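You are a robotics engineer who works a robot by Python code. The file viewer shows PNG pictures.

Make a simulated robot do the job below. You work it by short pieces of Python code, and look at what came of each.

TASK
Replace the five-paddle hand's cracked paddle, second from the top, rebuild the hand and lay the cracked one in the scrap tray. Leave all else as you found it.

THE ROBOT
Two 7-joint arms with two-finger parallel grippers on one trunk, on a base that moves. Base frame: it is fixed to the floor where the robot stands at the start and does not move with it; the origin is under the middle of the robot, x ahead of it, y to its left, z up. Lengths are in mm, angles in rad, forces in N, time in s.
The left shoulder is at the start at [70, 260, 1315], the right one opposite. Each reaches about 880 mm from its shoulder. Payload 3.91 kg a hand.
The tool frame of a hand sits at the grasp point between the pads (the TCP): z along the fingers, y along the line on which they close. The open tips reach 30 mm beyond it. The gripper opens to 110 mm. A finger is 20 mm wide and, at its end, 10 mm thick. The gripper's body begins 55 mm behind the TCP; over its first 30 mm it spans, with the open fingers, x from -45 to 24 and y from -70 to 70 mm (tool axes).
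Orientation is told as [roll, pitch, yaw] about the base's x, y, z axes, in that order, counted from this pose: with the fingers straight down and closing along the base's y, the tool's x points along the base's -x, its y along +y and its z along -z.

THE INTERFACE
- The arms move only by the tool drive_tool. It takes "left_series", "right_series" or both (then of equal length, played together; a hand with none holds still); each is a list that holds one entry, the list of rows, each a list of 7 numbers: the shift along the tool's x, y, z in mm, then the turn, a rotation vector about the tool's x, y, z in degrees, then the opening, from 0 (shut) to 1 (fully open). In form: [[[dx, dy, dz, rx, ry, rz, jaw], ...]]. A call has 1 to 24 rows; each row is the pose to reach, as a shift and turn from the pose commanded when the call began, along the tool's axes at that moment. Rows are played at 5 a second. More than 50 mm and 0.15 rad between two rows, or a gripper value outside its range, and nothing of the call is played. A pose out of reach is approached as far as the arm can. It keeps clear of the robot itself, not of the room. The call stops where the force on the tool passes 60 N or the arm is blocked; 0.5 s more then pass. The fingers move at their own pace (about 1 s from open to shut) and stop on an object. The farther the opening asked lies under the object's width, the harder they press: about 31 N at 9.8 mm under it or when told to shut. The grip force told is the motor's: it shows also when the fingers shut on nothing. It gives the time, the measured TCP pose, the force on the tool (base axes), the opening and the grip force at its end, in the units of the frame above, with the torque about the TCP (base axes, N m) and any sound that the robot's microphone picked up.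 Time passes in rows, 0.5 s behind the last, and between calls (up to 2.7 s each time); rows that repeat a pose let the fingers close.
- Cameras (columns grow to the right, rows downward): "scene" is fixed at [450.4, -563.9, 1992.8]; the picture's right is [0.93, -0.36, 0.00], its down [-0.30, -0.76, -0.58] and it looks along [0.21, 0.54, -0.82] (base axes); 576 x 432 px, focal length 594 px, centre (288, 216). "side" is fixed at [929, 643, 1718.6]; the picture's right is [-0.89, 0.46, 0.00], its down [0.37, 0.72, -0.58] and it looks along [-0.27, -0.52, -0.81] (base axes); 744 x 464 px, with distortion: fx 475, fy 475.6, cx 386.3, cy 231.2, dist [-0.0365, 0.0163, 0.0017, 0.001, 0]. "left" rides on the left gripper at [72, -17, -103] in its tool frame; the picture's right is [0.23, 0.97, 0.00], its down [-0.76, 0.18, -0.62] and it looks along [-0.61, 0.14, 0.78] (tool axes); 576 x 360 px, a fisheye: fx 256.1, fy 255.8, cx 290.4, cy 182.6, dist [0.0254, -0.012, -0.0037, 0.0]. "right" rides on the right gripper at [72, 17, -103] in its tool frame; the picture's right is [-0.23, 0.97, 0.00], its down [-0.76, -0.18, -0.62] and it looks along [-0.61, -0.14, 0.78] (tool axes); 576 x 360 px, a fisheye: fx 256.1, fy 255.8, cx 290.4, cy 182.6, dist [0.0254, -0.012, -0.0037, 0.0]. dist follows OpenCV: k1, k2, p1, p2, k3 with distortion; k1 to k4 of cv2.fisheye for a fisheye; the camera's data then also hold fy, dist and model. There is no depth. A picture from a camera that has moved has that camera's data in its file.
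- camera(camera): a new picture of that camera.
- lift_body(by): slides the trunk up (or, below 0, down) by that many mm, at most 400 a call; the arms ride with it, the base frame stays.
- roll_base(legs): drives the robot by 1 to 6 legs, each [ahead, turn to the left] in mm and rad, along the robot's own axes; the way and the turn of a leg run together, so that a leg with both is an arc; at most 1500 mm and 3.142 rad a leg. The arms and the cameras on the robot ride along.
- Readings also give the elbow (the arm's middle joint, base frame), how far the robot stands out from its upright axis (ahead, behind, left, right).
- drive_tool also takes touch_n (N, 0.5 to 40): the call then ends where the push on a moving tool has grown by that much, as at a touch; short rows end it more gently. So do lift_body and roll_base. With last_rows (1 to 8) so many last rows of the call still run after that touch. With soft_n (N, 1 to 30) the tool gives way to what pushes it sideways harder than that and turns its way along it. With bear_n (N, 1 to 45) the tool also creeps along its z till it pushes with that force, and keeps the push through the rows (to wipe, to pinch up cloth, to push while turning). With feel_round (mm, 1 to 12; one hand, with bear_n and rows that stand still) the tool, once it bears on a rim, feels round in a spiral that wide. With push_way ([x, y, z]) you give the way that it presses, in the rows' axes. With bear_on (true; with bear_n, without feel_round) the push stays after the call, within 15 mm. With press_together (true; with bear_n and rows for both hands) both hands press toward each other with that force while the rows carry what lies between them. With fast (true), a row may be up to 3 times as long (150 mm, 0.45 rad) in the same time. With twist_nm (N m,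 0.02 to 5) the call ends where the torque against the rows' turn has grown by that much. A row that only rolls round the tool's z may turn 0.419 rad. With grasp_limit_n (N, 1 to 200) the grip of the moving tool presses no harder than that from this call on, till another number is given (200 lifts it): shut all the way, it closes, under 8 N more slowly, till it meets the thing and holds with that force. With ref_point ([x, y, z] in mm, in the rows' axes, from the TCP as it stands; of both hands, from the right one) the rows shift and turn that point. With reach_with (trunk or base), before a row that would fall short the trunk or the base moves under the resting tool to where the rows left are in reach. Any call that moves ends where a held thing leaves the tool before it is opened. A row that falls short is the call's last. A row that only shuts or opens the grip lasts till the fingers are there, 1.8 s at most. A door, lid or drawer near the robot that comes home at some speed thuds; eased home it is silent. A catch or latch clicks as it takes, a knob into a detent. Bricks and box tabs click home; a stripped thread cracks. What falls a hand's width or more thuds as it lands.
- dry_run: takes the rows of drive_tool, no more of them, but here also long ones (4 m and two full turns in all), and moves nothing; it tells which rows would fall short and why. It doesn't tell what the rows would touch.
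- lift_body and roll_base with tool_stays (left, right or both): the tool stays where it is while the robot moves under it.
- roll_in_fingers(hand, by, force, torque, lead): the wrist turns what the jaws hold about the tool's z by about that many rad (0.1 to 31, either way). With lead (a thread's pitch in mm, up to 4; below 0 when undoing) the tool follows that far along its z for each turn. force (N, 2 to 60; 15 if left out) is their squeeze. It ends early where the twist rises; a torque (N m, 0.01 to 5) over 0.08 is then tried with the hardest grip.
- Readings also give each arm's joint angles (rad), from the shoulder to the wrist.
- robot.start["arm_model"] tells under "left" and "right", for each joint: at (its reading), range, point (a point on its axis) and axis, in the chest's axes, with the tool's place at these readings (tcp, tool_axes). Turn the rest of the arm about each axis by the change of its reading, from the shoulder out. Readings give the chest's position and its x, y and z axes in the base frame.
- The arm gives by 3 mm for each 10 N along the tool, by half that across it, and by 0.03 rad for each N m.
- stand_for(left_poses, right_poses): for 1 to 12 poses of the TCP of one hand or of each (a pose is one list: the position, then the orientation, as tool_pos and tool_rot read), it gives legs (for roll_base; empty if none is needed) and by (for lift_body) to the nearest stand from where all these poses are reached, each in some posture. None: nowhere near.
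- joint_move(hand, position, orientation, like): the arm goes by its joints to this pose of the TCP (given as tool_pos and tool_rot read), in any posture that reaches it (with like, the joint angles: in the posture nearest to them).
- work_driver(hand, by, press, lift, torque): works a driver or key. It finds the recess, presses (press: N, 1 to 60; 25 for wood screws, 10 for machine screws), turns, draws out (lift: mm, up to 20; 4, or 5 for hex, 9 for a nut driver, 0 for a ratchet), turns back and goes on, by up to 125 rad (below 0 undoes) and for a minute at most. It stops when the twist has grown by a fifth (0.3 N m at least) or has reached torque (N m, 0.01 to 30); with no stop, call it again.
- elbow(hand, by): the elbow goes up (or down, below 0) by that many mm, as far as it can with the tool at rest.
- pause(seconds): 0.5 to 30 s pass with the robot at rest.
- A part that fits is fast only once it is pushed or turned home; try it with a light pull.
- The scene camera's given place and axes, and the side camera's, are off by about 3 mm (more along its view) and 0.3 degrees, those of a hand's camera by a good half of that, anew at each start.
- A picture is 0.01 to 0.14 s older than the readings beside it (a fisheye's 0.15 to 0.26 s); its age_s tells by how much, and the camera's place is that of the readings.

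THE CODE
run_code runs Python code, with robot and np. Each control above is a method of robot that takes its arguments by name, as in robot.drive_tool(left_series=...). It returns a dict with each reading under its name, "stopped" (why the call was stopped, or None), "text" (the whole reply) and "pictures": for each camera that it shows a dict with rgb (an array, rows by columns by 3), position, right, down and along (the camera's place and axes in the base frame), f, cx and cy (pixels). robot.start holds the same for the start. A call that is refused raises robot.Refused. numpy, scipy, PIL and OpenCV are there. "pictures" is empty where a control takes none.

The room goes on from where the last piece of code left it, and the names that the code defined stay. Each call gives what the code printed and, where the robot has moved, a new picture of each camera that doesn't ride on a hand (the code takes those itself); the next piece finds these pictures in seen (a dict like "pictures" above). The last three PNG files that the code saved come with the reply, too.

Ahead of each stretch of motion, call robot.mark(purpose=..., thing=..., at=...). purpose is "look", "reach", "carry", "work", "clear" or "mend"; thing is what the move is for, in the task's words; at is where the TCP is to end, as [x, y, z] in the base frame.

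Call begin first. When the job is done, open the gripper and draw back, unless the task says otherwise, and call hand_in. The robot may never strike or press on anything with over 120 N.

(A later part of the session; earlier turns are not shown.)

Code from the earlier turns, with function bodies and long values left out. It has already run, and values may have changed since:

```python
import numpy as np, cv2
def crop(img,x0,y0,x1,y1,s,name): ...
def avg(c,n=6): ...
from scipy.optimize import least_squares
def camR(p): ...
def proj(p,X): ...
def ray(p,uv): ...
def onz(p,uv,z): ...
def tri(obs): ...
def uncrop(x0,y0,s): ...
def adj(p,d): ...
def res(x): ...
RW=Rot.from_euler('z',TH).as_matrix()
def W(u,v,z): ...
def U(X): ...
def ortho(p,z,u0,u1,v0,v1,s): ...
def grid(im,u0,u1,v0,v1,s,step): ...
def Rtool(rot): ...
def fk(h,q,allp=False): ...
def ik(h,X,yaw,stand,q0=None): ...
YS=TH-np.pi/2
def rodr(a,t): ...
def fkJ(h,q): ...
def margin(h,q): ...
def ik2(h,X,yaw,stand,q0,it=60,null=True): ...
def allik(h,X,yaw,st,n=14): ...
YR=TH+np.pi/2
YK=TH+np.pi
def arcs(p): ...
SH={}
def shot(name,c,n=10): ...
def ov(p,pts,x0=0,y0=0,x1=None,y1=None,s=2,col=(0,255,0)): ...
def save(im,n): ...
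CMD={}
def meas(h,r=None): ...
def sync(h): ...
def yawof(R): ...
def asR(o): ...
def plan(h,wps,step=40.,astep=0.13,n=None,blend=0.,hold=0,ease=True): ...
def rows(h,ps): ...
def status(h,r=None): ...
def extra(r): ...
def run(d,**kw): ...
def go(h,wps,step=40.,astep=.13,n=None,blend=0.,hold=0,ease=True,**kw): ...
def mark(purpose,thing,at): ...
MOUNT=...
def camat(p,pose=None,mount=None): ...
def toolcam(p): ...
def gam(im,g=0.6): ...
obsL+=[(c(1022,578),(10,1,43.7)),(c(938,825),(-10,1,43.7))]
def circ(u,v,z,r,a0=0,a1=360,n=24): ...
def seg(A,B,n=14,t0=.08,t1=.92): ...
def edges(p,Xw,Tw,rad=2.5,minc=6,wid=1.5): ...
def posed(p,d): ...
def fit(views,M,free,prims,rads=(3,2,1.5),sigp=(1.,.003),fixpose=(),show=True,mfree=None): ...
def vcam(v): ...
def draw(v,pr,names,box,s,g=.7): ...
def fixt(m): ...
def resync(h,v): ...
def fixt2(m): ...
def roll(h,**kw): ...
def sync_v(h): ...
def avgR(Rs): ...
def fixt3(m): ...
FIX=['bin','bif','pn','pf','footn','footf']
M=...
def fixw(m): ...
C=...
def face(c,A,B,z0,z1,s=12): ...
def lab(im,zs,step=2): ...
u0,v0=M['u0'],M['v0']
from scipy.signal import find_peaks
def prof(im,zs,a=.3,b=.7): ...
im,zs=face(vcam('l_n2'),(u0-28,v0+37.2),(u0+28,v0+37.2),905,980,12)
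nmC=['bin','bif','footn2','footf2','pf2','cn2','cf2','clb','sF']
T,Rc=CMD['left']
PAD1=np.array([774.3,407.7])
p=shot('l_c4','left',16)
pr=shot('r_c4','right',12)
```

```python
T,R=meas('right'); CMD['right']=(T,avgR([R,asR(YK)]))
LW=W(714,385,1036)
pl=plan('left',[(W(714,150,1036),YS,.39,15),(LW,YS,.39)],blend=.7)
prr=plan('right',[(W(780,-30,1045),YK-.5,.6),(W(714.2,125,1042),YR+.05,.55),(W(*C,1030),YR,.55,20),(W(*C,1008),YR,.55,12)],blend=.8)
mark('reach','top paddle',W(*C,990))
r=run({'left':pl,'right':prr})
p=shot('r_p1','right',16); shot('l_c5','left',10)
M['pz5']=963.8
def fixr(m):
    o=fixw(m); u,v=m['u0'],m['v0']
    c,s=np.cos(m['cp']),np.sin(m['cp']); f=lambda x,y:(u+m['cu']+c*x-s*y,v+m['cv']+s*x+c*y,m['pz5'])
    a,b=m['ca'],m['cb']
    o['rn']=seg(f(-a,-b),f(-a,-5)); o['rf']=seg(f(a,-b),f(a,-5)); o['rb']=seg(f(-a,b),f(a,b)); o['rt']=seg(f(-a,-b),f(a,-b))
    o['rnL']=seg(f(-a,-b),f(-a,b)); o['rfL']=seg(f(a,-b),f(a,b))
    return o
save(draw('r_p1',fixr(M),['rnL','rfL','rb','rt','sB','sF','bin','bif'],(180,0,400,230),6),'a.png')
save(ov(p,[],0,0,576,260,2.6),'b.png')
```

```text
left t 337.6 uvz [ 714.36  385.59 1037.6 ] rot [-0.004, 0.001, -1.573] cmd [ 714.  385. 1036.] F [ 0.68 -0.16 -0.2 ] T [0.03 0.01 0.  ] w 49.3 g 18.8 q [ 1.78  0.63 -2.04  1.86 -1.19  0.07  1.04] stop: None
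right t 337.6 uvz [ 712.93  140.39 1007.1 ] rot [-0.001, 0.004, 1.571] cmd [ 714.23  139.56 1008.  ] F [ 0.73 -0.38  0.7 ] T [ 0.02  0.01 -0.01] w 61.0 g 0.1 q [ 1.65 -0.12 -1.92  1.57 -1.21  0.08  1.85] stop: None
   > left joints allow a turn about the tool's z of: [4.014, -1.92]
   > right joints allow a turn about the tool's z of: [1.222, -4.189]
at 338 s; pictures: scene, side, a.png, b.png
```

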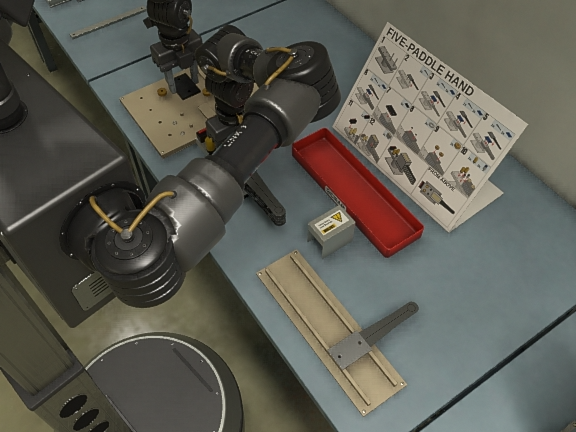

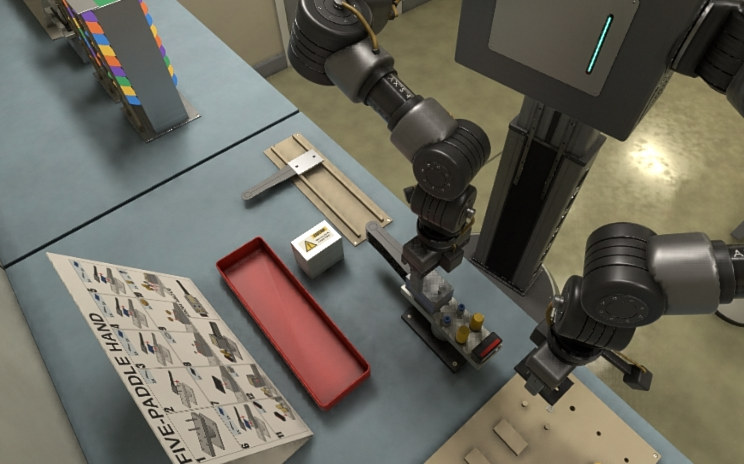

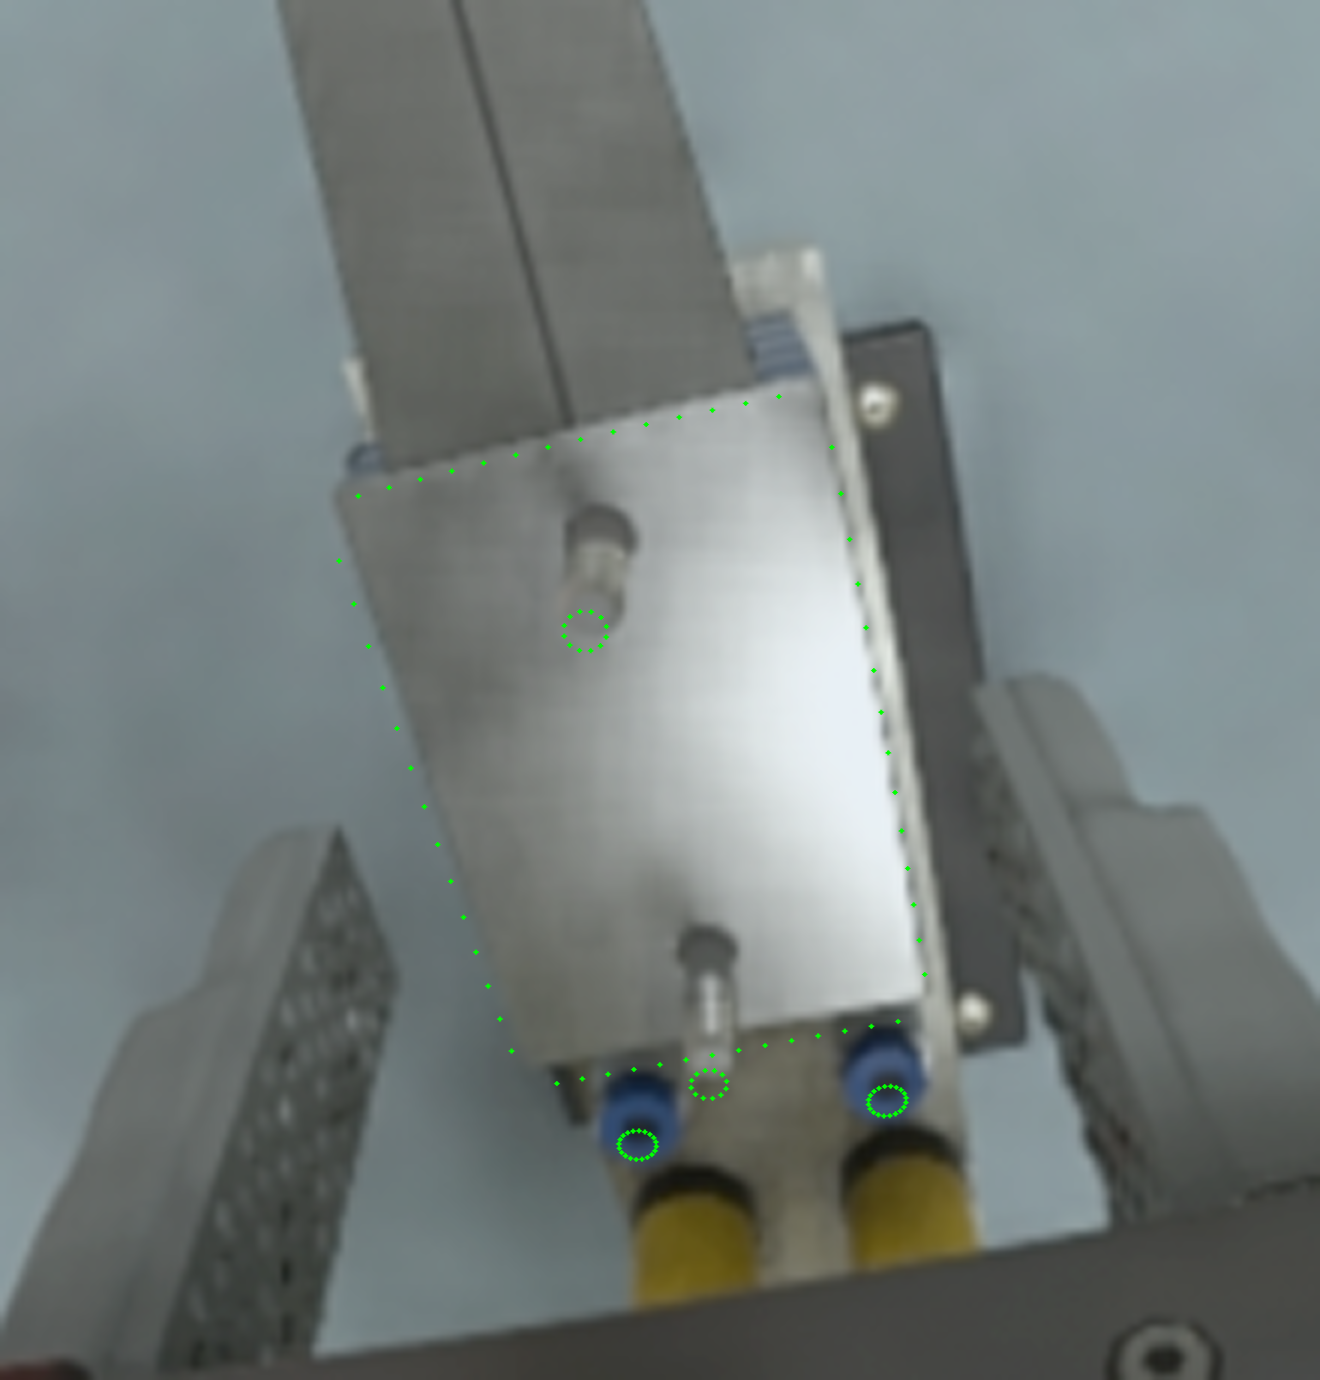

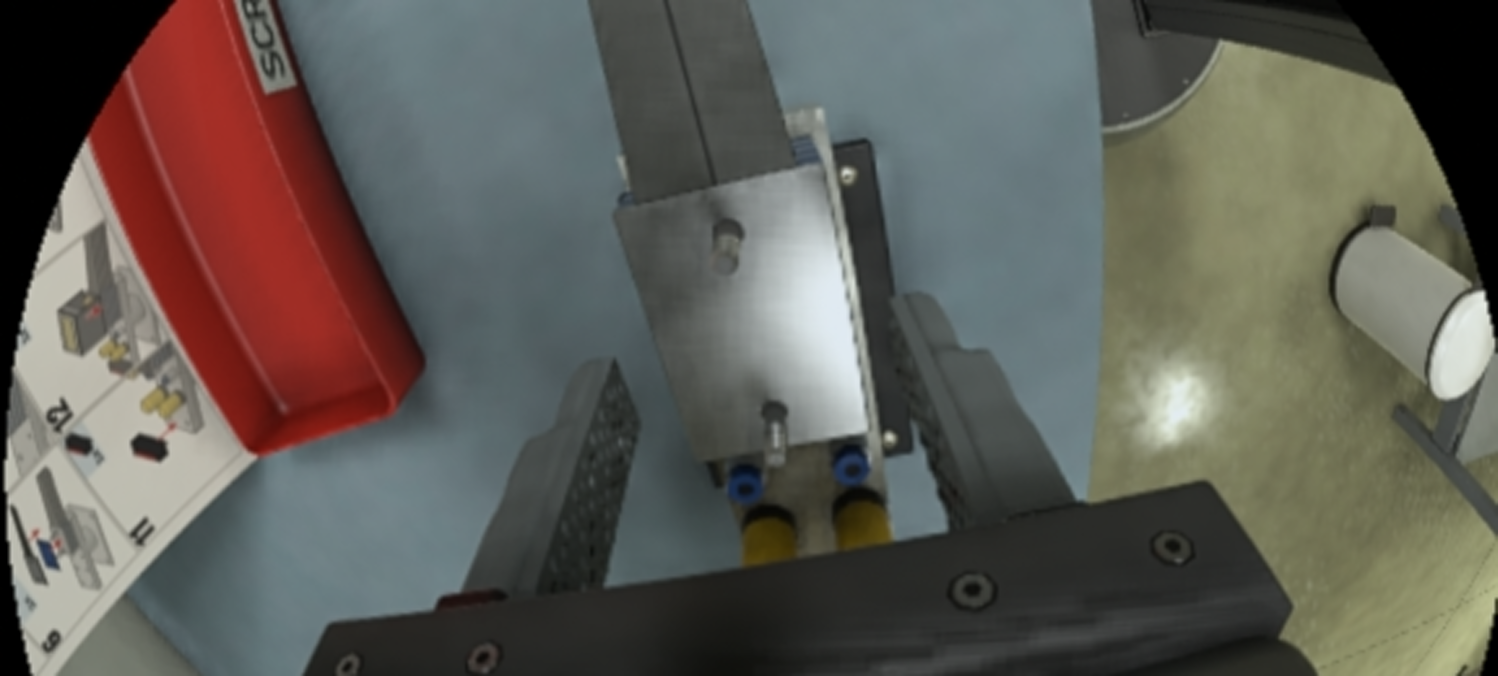

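```python
def tipfit(h,names,show=True):
    t0,Mr=MOUNT[h]; x=np.zeros(5)
    def pr(x,w):
        o=[]
        for sg in (-1,1):
            y=sg*(w/2+1.0+x[3]); hw=10+x[4]
            o+= [seg((-hw,y,30),(hw,y,30),8,.15,.85),seg((-hw,y,30),(-hw,y,8),8,.1,.9),seg((hw,y,30),(hw,y+sg*5,30),3,.3,.8)]
        return np.vstack([a for a,b in o]),np.vstack([b for a,b in o])
    for rad in (2.5,1.5):
        E=[]
        for n in names:
            p=SH[n]; w=p['read'][h+'_grip_width']; c=camat(p,(np.zeros(3),np.eye(3)),(t0+x[:3],Mr)); E.append((p,w,edges(c,*pr(x,w),rad,minc=12)))
        def res(x):
            o=[(((proj(camat(p,(np.zeros(3),np.eye(3)),(t0+x[:3],Mr)),pr(x,w)[0])-e)*nn).sum(1))[ok]/.3 for p,w,(e,nn,ok) in E]
            return np.r_[np.concatenate(o),x/3]
        s=least_squares(res,x,loss='cauchy'); x=s.x
    print(h,t0+x[:3],x[3:],np.median(abs(s.fun))*.3,len(s.fun)); return t0+x[:3]
tipfit('left',['left1','l_n0','l_n8','l_f6','l_w7','l_x8','l_c1','l_n1'])
tipfit('right',['right1','r_cov1','r_cov6','r_p1'])
crop(gam(SH['right1']['rgb']),160,130,240,210,12,'a.png'); crop(gam(SH['right1']['rgb']),360,90,440,170,12,'b.png')
```

```text
left [  71.31  -14.15 -100.59] [-0.53 -0.31] 0.2097742309083404 284
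right [  71.81   16.32 -103.37] [-0.08 -0.25] 0.12356702350505774 136
at 338 s; pictures: a.png, b.png
```

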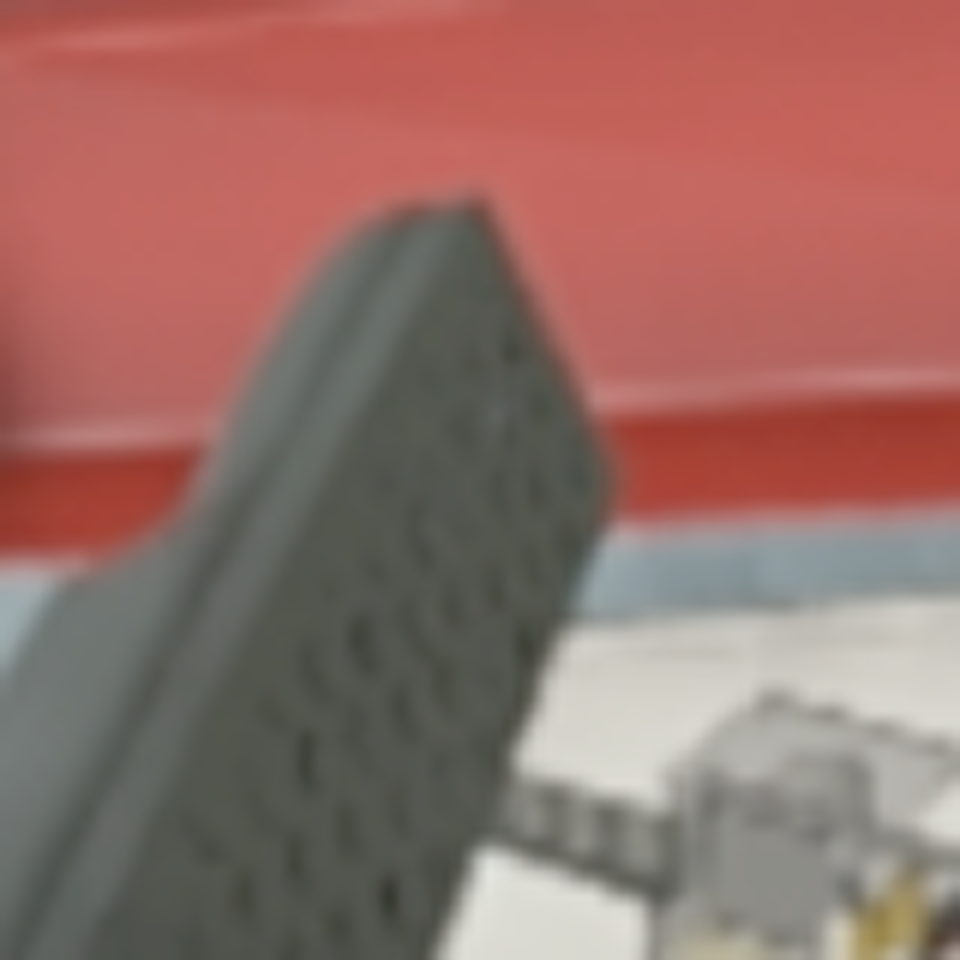

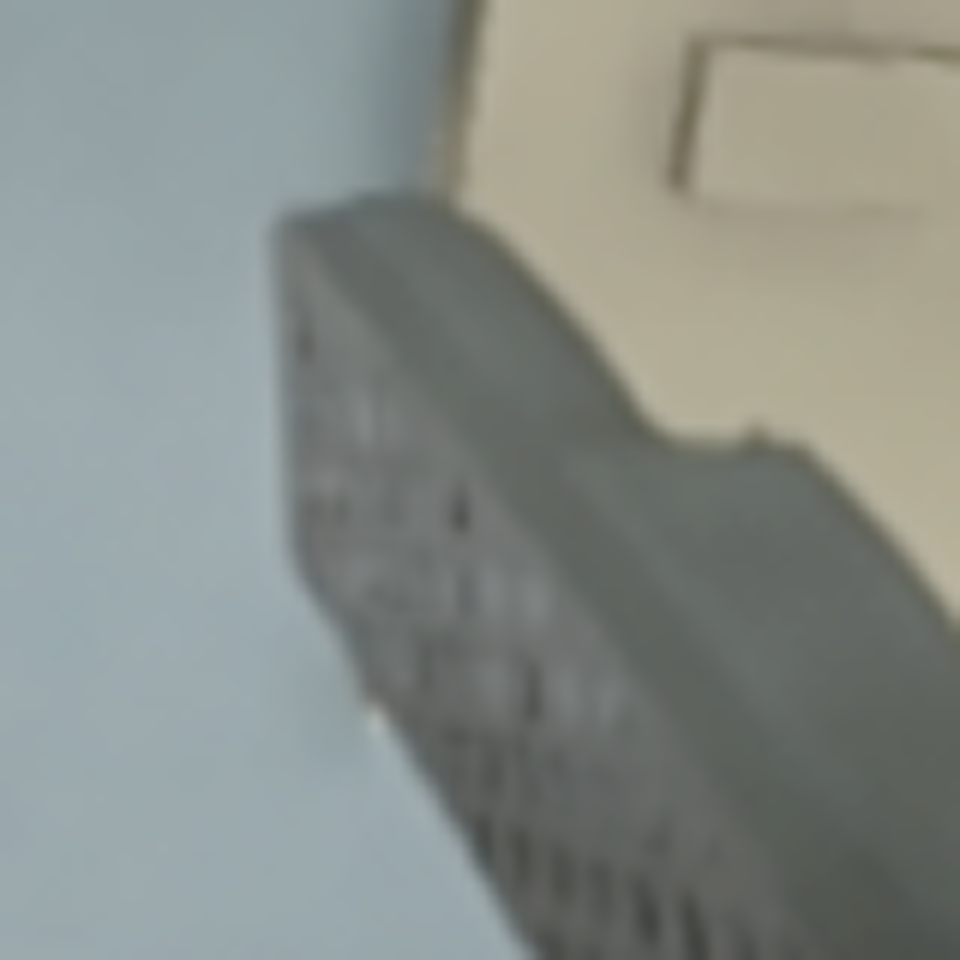

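```python
a=uncrop(160,130,12); b=uncrop(360,90,12); tc=toolcam(SH['right1'])
print([onz(tc,uv,30) for uv in [a(484,195),a(615,490),b(273,218),b(295,565)]])
tc=toolcam(SH['l_n0']); print([onz(tc,uv,30) for uv,m in obsL[:4]])
def tipgap(h,n):
    p=SH[n]; w=p['read'][h+'_grip_width']; c=toolcam(p); o=[]
    for sg in (-1,1):
        e,nn,ok=edges(c,*seg((-10,sg*(w/2+1),30),(10,sg*(w/2+1),30),10,.15,.85),2.5,minc=10)
        o.append(np.median([onz(c,x,30)[1] for x in e[ok]]) if ok.sum()>3 else np.nan)
    print(h,n,w,np.round(o,2),'gap-w',round(o[1]-o[0]-w,2),'mid',round(np.mean(o),2))
for n in ['left1','l_n0','l_c1','l_n8','l_f6']: tipgap('left',n)
for n in ['right1','r_cov1','r_cov6','r_p1']: tipgap('right',n)
def fixr(m):
    o=fixw(m); u,v=m['u0'],m['v0']
    c,s=np.cos(m['cp']),np.sin(m['cp']); f=lambda x,y:(u+m['cu']+c*x-s*y,v+m['cv']+s*x+c*y,m['pz5'])
    a,b=m['ca'],m['cb']
    o['rn']=seg(f(-a,-b),f(-a,-5)); o['rf']=seg(f(a,-b),f(a,-5)); o['rb']=seg(f(-a,b),f(a,b)); o['rt']=seg(f(-a,-b),f(a,-b))
    o['rnL']=seg(f(-a,-b),f(-a,b)); o['rfL']=seg(f(a,-b),f(a,b))
    o['pn3']=seg((u-m['pw'],v-30,m['pz']),(u-m['pw'],v+50,m['pz'])); o['pt3']=seg((u-m['pw'],v+m['pv'],m['pz']),(u-m['pw']+12,v+m['pv'],m['pz']),6,.15,.85)
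    o['footn3']=seg((u-m['fw'],v-15,m['fz']),(u-m['fw'],v+45,m['fz'])); 
    o['sc1']=circ(u+m['s1u'],v+m['s1v'],859.5,m['s1r'],n=16); o['sc2']=circ(u+m['s1u'],v+m['s2v'],859.5,m['s1r'],n=16)
    return o
M.update(pv=-52.,s1u=-38.2,s1v=-9.3,s2v=116.3,s1r=4.3)
SH['r_p1']['d']=np.array([0,1.5,0,0,0,0.])
nmR=['rnL','rfL','rb','rt','bin','bif','pn3','footn3']
m=fit({'r_p1':nmR},M,dict(cu=.4,cv=.4,cp=.005),fixr,rads=(3,2,1.5),sigp=(1.5,.004))
save(draw('r_p1',fixr(m),nmR+['sB','sF','pt3','sc1','sc2'],(200,0,380,210),7),'a.png')
```

```text
[array([  9.8 , -55.58,  30.  ]), array([ -9.49, -56.2 ,  30.  ]), array([10.09, 55.73, 30.  ]), array([-9.26, 56.09, 30.  ])]
[array([ 10.02, -55.93,  30.  ]), array([ -9.51, -55.88,  30.  ]), array([ 9.74, 55.92, 30.  ]), array([-9.83, 55.65, 30.  ])]
left left1 109.7 [-55.9  56. ] gap-w 2.21 mid 0.05
left l_n0 109.7 [-55.88  55.86] gap-w 2.04 mid -0.01
left l_c1 60.3 [-30.73  31.03] gap-w 1.46 mid 0.15
left l_n8 37.3 [-18.88  19.45] gap-w 1.03 mid 0.29
left l_f6 37.2 [-18.88  19.5 ] gap-w 1.18 mid 0.31
right right1 110.0 [-55.54  55.6 ] gap-w 1.13 mid 0.03
right r_cov1 83.3 [-42.26  42.46] gap-w 1.42 mid 0.1
right r_cov6 72.4 [-36.89  37.12] gap-w 1.62 mid 0.12
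right r_p1 61.0 [-30.92    nan] gap-w nan mid nan
r_p1 tool [ 713.47  140.36 1011.1 ] rot [0.0024, 0.0076, 1.5715] d [ 0.54 -0.03  4.  ] rnL:13/0.19 rfL:9/0.37 rb:14/0.17 rt:14/0.34 bin:20/0.33 bif:20/0.31 pn3:14/0.17 footn3:14/0.12
{'cu': 0.611, 'cv': -0.586, 'cp': -0.003}
at 338 s; pictures: a.png
```

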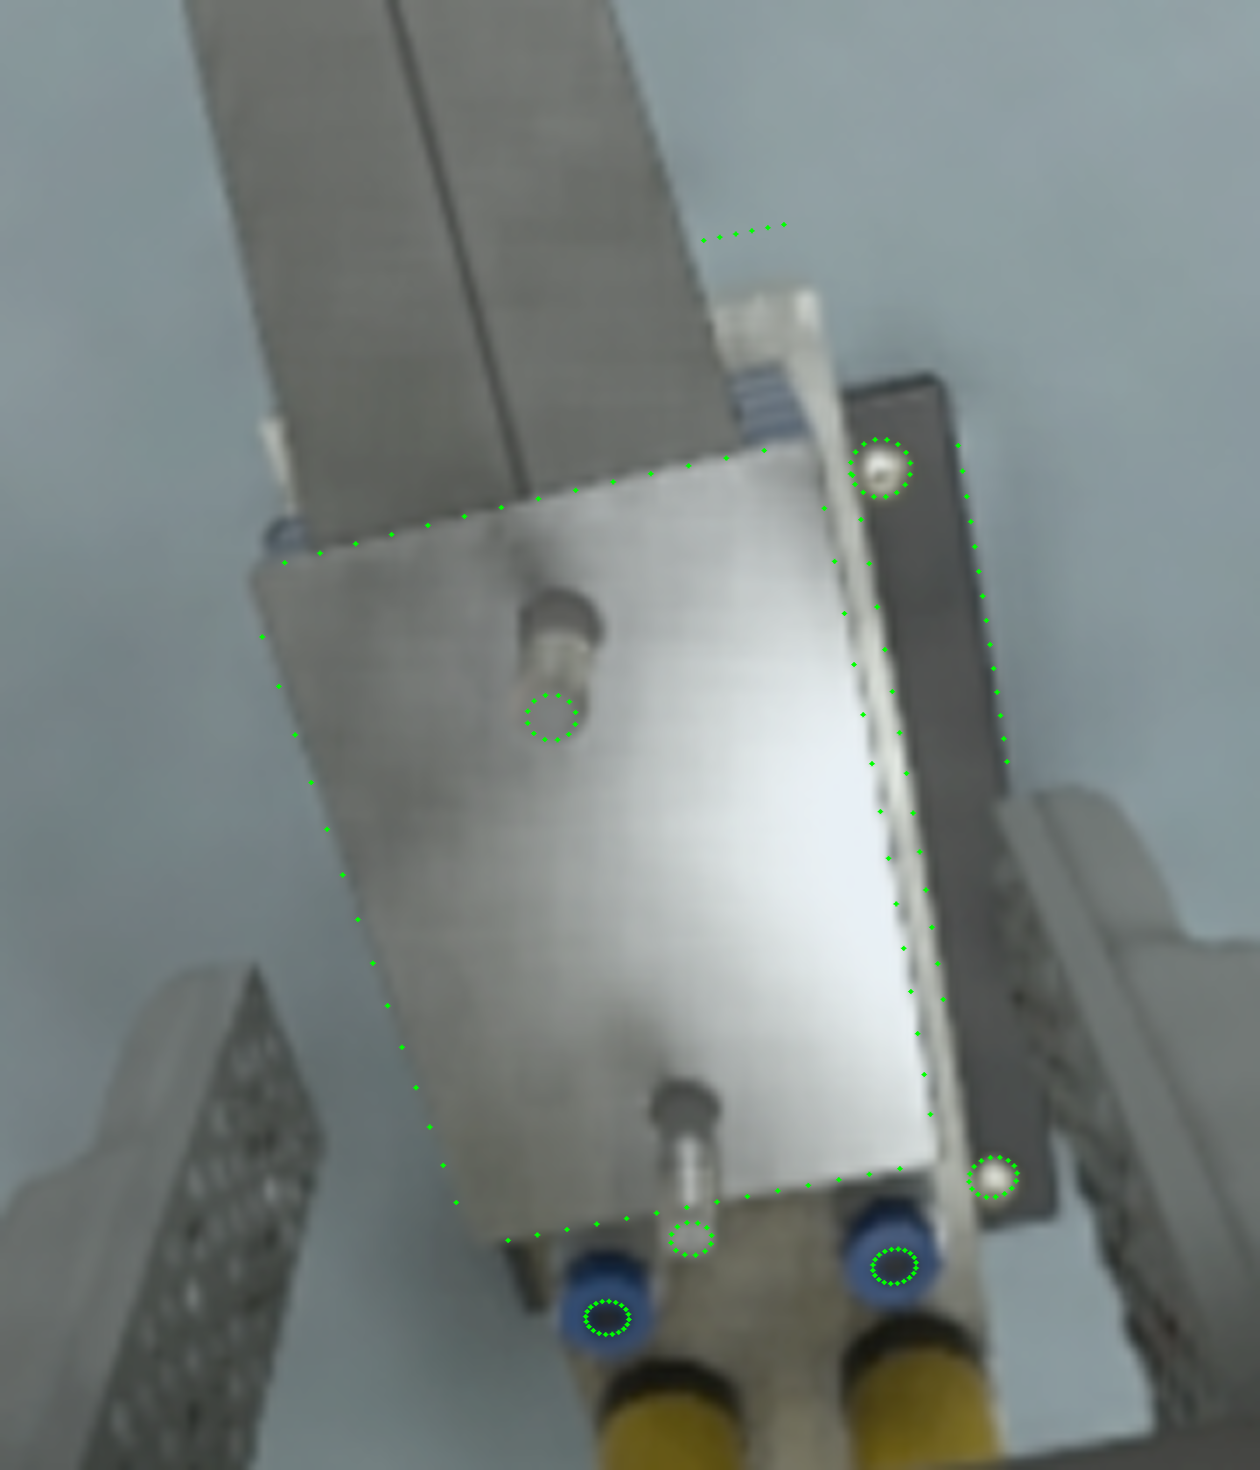

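```python
MOUNT['right']=(np.array([72.0,16.35,-103.4]),MOUNT['right'][1])
M.update(pv=-45.5,s1r=3.8)
def fixr2(m):
    o=fixr(m); u,v=m['u0'],m['v0']
    o['fend']=seg((u-m['fw'],v+m['fv'],m['fz']),(u-m['fw']+14,v+m['fv'],m['fz']),6,.2,.9)
    o['fend2']=seg((u-m['fw'],v+m['fv2'],m['fz']),(u-m['fw']+12,v+m['fv2'],m['fz']),6,.2,.9)
    o['pf4']=seg((u+m['pw'],v+45,m['pz']),(u+m['pw'],v+60,m['pz']),5)
    return o
M.update(fv=-21.,fv2=128.)
save(draw('l_n0',fixr2(M),['sc1','sc2','fend','fend2','pt3'],(220,0,370,180),7),'a.png')
SH['l_f4'].pop('d',None)
save(draw('l_f4',fixr2(M),['sc1','sc2','fend','fend2','pt3','bin','bif','cn','cf','cb','pn','pf','footn','sB'],(240,0,440,170),7),'b.png')
for n in ['r_cov1','r_cov2','r_cov3']:
    fit({n:['bin','bif','pn','pf','footf']},M,{},fixr2,rads=(3,2,1.5),sigp=(2,.004))
save(draw('r_cov2',fixr2(M),['bin','bif','pn','pf','footn','footf'],(190,0,370,120),7),'c.png')
```

```text
r_cov1 tool [ 714.09  138.02 1058.56] rot [0.0029, 0.0036, -1.5708] d [-0.48  0.27 -1.34] bin:20/0.19 bif:20/0.11 pn:13/0.16 pf:8/0.21 footf:13/0.10
r_cov2 tool [714.16 138.23 996.87] rot [0.0019, -0.0012, -1.571] d [-1.27 -0.96  0.37] bin:20/0.15 bif:20/0.18 pn:13/0.26 pf:8/0.09 footf:12/0.14
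r_cov3 tool [ 713.77  138.86 1088.65] rot [-0.0002, -0.0015, -1.5715] d [-1.61 -0.14 -1.65] bin:17/0.21 bif:19/0.22 pn:13/0.09 pf:9/0.15 footf:13/0.10
at 338 s; pictures: a.png, b.png, c.png
```

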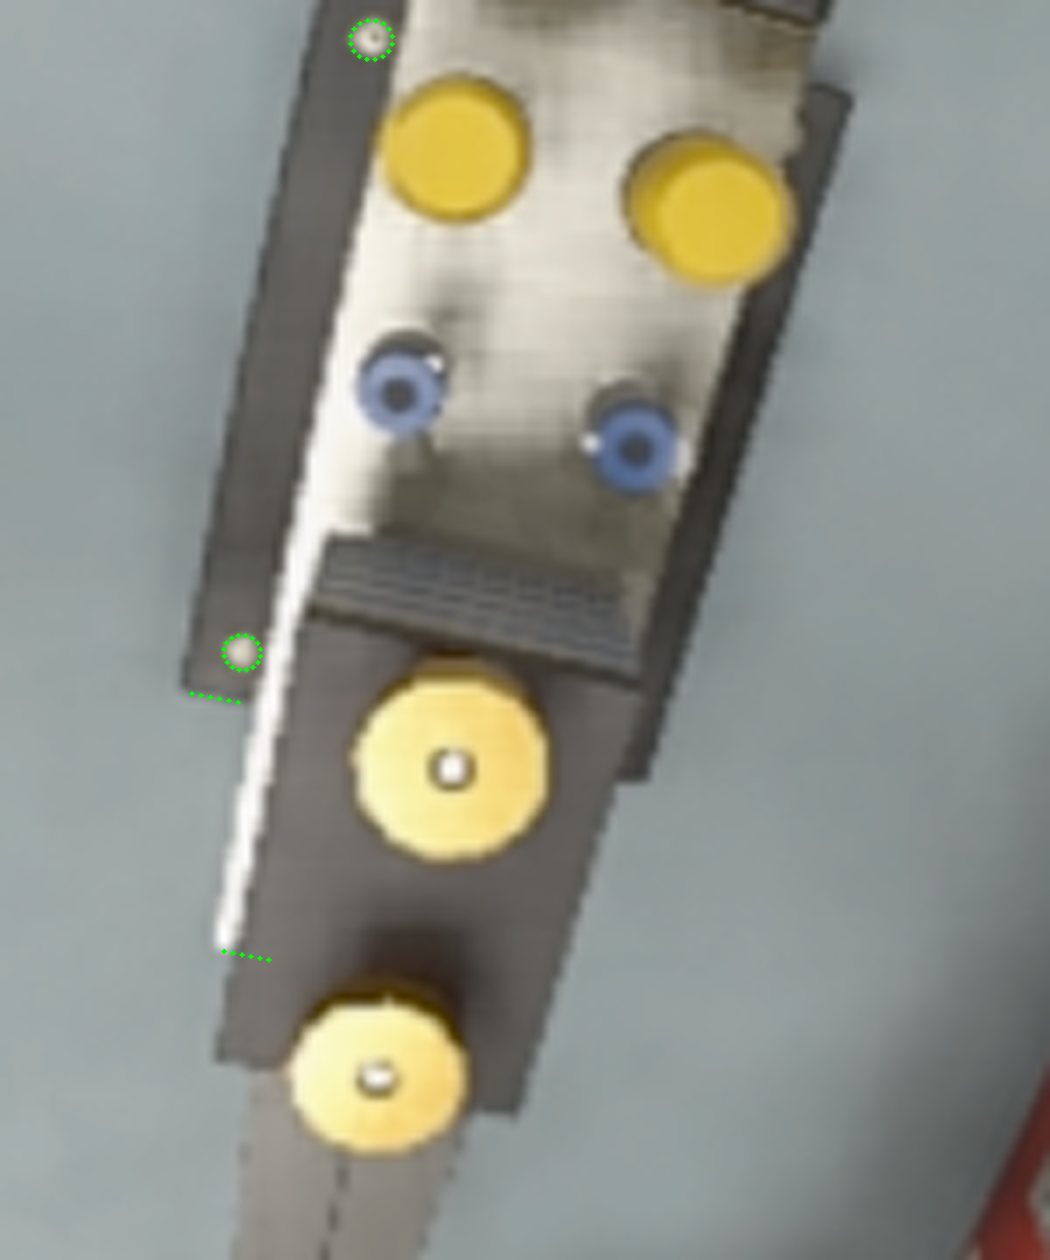

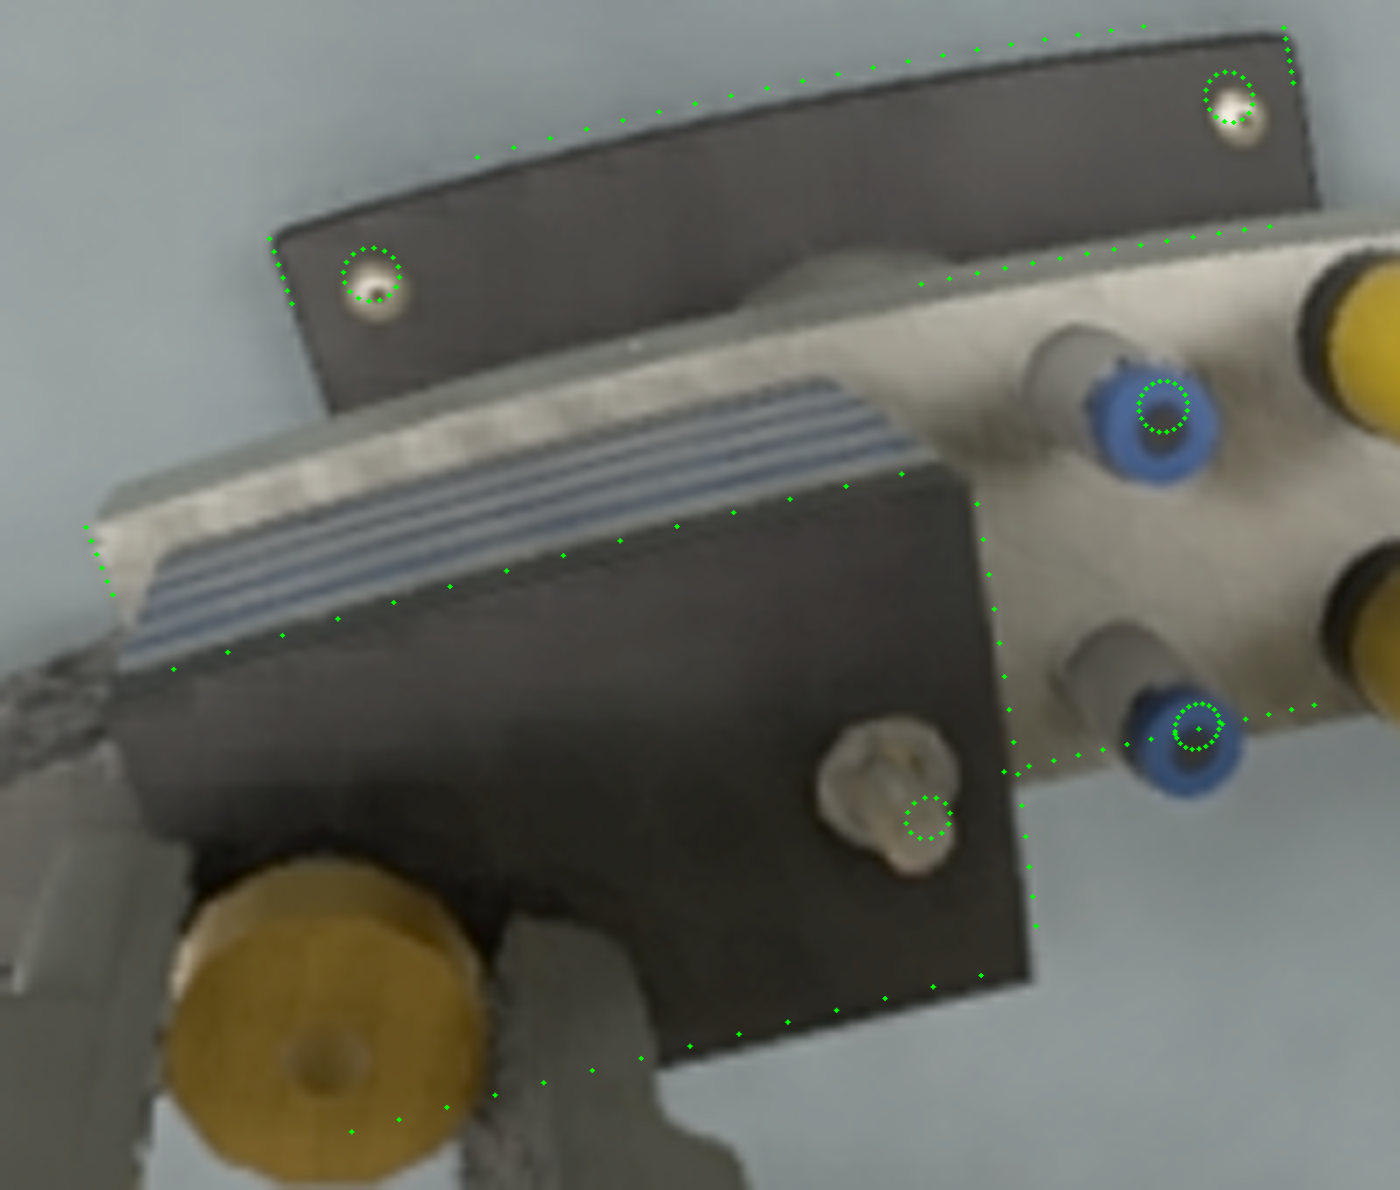

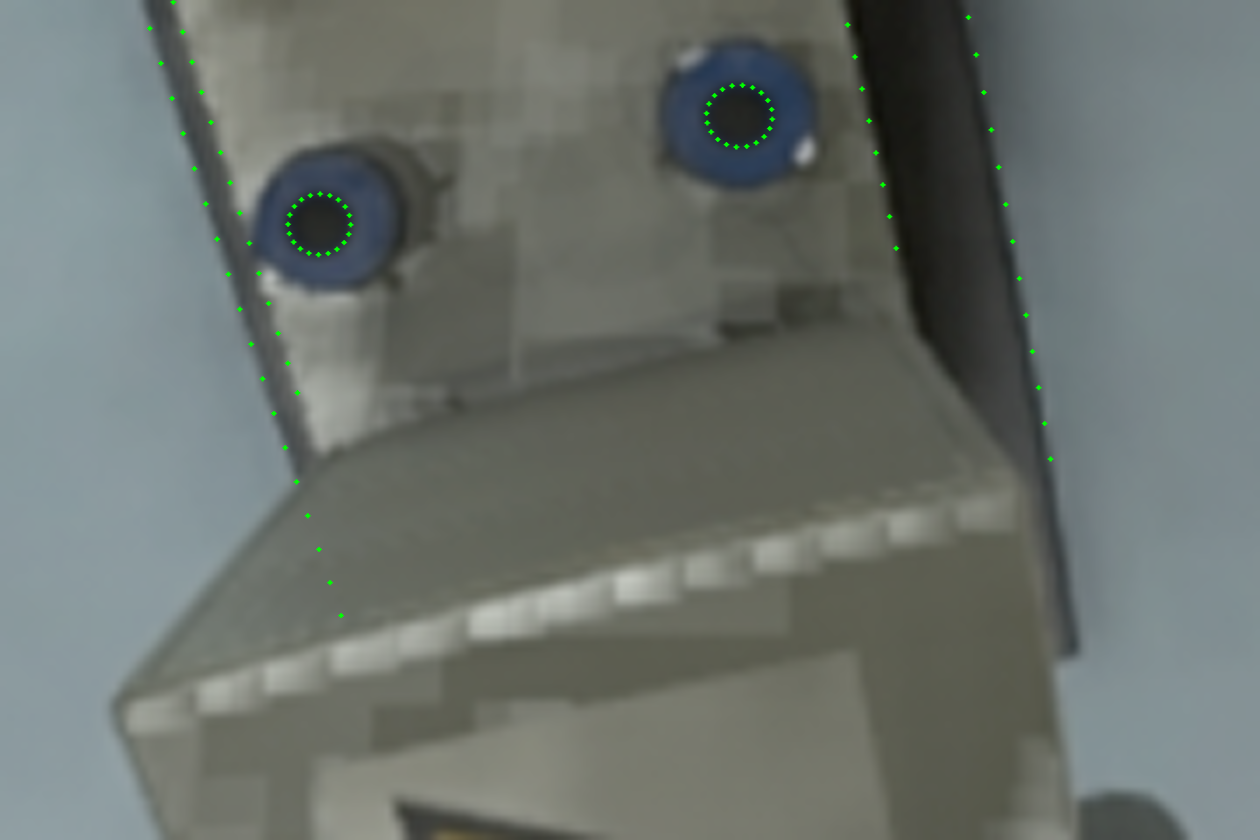

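```python
M.update(cz1=970.2,ru=0.,rv=0.,rp=0.,ra=24.7,rb_=37.2,s1z=859.,s2u=-38.2)
def fixA(m):
    o=fixr2(m); u,v=m['u0'],m['v0']
    o['sc1']=circ(u+m['s1u'],v+m['s1v'],m['s1z'],m['s1r'],n=16); o['sc2']=circ(u+m['s1u'],v+m['s2v'],m['s1z'],m['s1r'],n=16)
    c,s=np.cos(m['rp']),np.sin(m['rp']); f=lambda x,y:(u+m['ru']+c*x-s*y,v+m['rv']+s*x+c*y,m['pz5']); a,b=m['ra'],m['rb_']
    o['rb']=seg(f(-a,b),f(a,b)); o['rt']=seg(f(-a,-b),f(a,-b)); o['rnL']=seg(f(-a,-b),f(-a,b)); o['rfL']=seg(f(a,-b),f(a,b))
    o['pnS']=seg((u-m['pw'],v-40,m['pz']),(u-m['pw'],v+95,m['pz']),20); o['pfS']=seg((u+m['pw'],v+50,m['pz']),(u+m['pw'],v+60,m['pz']),4)
    o['footnB']=seg((u-m['fw'],v-10,850),(u-m['fw'],v+115,850),16)
    o['fendB']=seg((u-m['fw'],v+m['fv'],850),(u-m['fw']+14,v+m['fv'],850),6,.2,.9)
    return o
SH['l_f4']['d']=np.array([-1.8,0,0,0,0,0.]); SH['r_p1']['d']=np.array([0.5,1,1.5,0,0,0.])
fit({'l_f4':['bin','bif','sc1','sc2','pf']},M,{},fixA,rads=(3,2),sigp=(2,.004))
side=['bin','bif','sc1','sc2','pf','pnS','pt3','footnB']
V={'l_n0':FIX+['sc1','sc2','fend','nutB','nutF'],'l_n1':FIX+['sc1','fend','nutB','nutF'],'l_n2':FIX+['nutB'],'l_w1':FIX+['sc1','sB','sF'],'l_w2':FIX+['sB'],
   'l_c1':['bin','bif','footn2','footf2','pf2','sc1','sF','sB'],'l_c4':['bin','bif','footn2','footf2','pf2'],
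   'l_n4':side+['nutFh'],'l_f4':side,'r_cov1':['bin','bif','pn','pf','footf'],'r_cov2':['bin','bif','pn','pf','footf'],
   'r_p1':['rnL','rfL','rb','rt','bin','bif','pn3','footn3','sc1','sc2','pt3','fendB']}
def fixA2(m):
    o=fixA(m); o['nutFh']=circ(m['u0'],m['v0']-25.4,m['nz'],m['nr'],180,340,16); return o
free=dict(u0=.3,v0=.3,nz=1,nr=.3,bu=.5,bv=1,bz=3,br=.3,b1u=.2,b1v=.1,pw=.5,pz=2,pv=2,fw=1,fz=2,fv=2,s1u=1,s1v=2,s2v=2,s1z=2,s1r=.5,sz=1,sr=.3,ru=.4,rv=.4,rp=.006,ra=.5,rb_=.5)
M2=fit(V,M,free,fixA2,rads=(2,1.5))
save(draw('r_p1',fixA(M2),V['r_p1']+['sB','sF'],(200,0,380,210),7),'a.png')
save(draw('l_f4',fixA(M2),side+['sB'],(240,0,440,170),7),'b.png')
```

```text
l_f4 tool [ 713.98  114.41 1013.36] rot [-0.0062, -0.0045, -0.5277] d [-1.7   0.95 -0.34] bin:20/0.09 bif:20/0.16 sc1:16/0.89 sc2:10/1.26 pf:10/0.08
l_n0 tool [ 713.08  184.48 1109.03] rot [0.0042, 0.0004, -1.5638] d [-0.14 -0.2   0.03] bin:20/0.24 bif:20/0.28 pn:14/0.08 pf:14/0.11 footn:20/0.13 footf:20/0.08 sc1:14/0.47 sc2:15/0.22 fend:6/0.13 nutB:36/0.13 nutF:36/0.13
l_n1 tool [ 712.44  163.42 1027.88] rot [-0.0006, 0.005, -1.5668] d [1.04 1.   0.28] bin:20/0.06 bif:20/0.06 pn:14/0.12 pf:14/0.13 footn:18/0.13 footf:20/0.39 sc1:14/0.55 fend:6/0.07 nutB:36/0.19 nutF:36/0.17
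l_n2 tool [ 715.21  165.71 1006.28] rot [-0.0018, 0.0006, -1.5672] d [ 0.13 -0.56 -0.92] bin:20/0.06 bif:20/0.13 pn:14/0.14 pf:14/0.32 footn:18/0.14 footf:18/0.11 nutB:36/0.21
l_w1 tool [ 712.88  162.97 1023.9 ] rot [0.0041, -0.0021, -1.5719] d [-0.98 -0.3   1.6 ] bin:20/0.05 bif:20/0.06 pn:14/0.10 pf:14/0.10 footn:17/0.10 footf:18/0.08 sc1:14/0.49 sB:12/0.11 sF:12/0.10
l_w2 tool [ 715.27  165.42 1006.49] rot [0.0047, -0.0036, -1.5725] d [-0.66 -0.97 -0.61] bin:20/0.08 bif:20/0.05 pn:14/0.15 pf:14/0.12 footn:18/0.14 footf:18/0.17 sB:12/0.31
l_c1 tool [ 712.5   136.73 1009.25] rot [-0.0006, 0.0031, -1.5696] d [-1.06 -0.23  0.25] bin:20/0.17 bif:20/0.17 footn2:16/0.13 footf2:10/0.13 pf2:8/0.08 sc1:15/0.54 sF:12/0.10 sB:12/0.22
l_c4 tool [ 714.25  140.47 1025.43] rot [0.0, 0.0022, -1.5696] d [-1.42 -0.2  -1.57] bin:20/0.13 bif:20/0.08 footn2:16/0.11 footf2:10/0.09 pf2:8/0.09
l_n4 tool [ 715.02  165.25 1008.97] rot [-0.009, -0.0123, -0.3552] d [-0.58 -0.19 -0.23] bin:20/0.07 bif:20/0.16 sc1:16/0.20 sc2:16/0.59 pf:11/0.19 pnS:20/0.17 pt3:5/0.10 footnB:16/0.13 nutFh:16/0.23
l_f4 tool [ 714.4   114.57 1012.7 ] rot [-0.0018, -0.0043, -0.5276] d [-1.28  1.11 -1.  ] bin:20/0.07 bif:20/0.15 sc1:16/0.32 sc2:14/0.47 pf:9/0.07 pnS:20/0.17 pt3:6/0.23 footnB:16/0.07
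r_cov1 tool [ 714.7   138.28 1058.65] rot [0.001, 0.0037, -1.5716] d [ 0.12  0.53 -1.25] bin:20/0.21 bif:20/0.12 pn:13/0.20 pf:8/0.16 footf:13/0.08
r_cov2 tool [714.61 138.49 996.86] rot [0.001, -0.0011, -1.5714] d [-0.81 -0.69  0.36] bin:20/0.12 bif:20/0.16 pn:13/0.22 pf:8/0.05 footf:13/0.15
r_p1 tool [ 713.66  140.55 1010.04] rot [0.0002, 0.0044, 1.5705] d [0.72 0.17 2.94] rnL:13/0.14 rfL:9/0.36 rb:14/0.17 rt:14/0.33 bin:20/0.32 bif:20/0.32 pn3:14/0.14 footn3:14/0.14 sc1:16/0.58 sc2:15/0.60 pt3:6/0.18 fendB:6/0.11
{'u0': 714.673, 'v0': 139.607, 'nz': 984.944, 'nr': 12.82, 'bu': 17.936, 'bv': 65.842, 'bz': 943.146, 'br': 2.689, 'b1u': 0.032, 'b1v': -0.005, 'pw': 30.032, 'pz': 919.827, 'pv': -44.125, 'fw': 49.456, 'fz': 859.858, 'fv': -19.684, 's1u': -37.842, 's1v': -8.388, 's2v': 117.095, 's1z': 860.43, 's1r': 2.955, 'sz': 984.059, 'sr': 1.888, 'ru': 0.364, 'rv': -0.419, 'rp': -0.002, 'ra': 24.511, 'rb_': 37.183}
at 338 s; pictures: a.png, b.png
```

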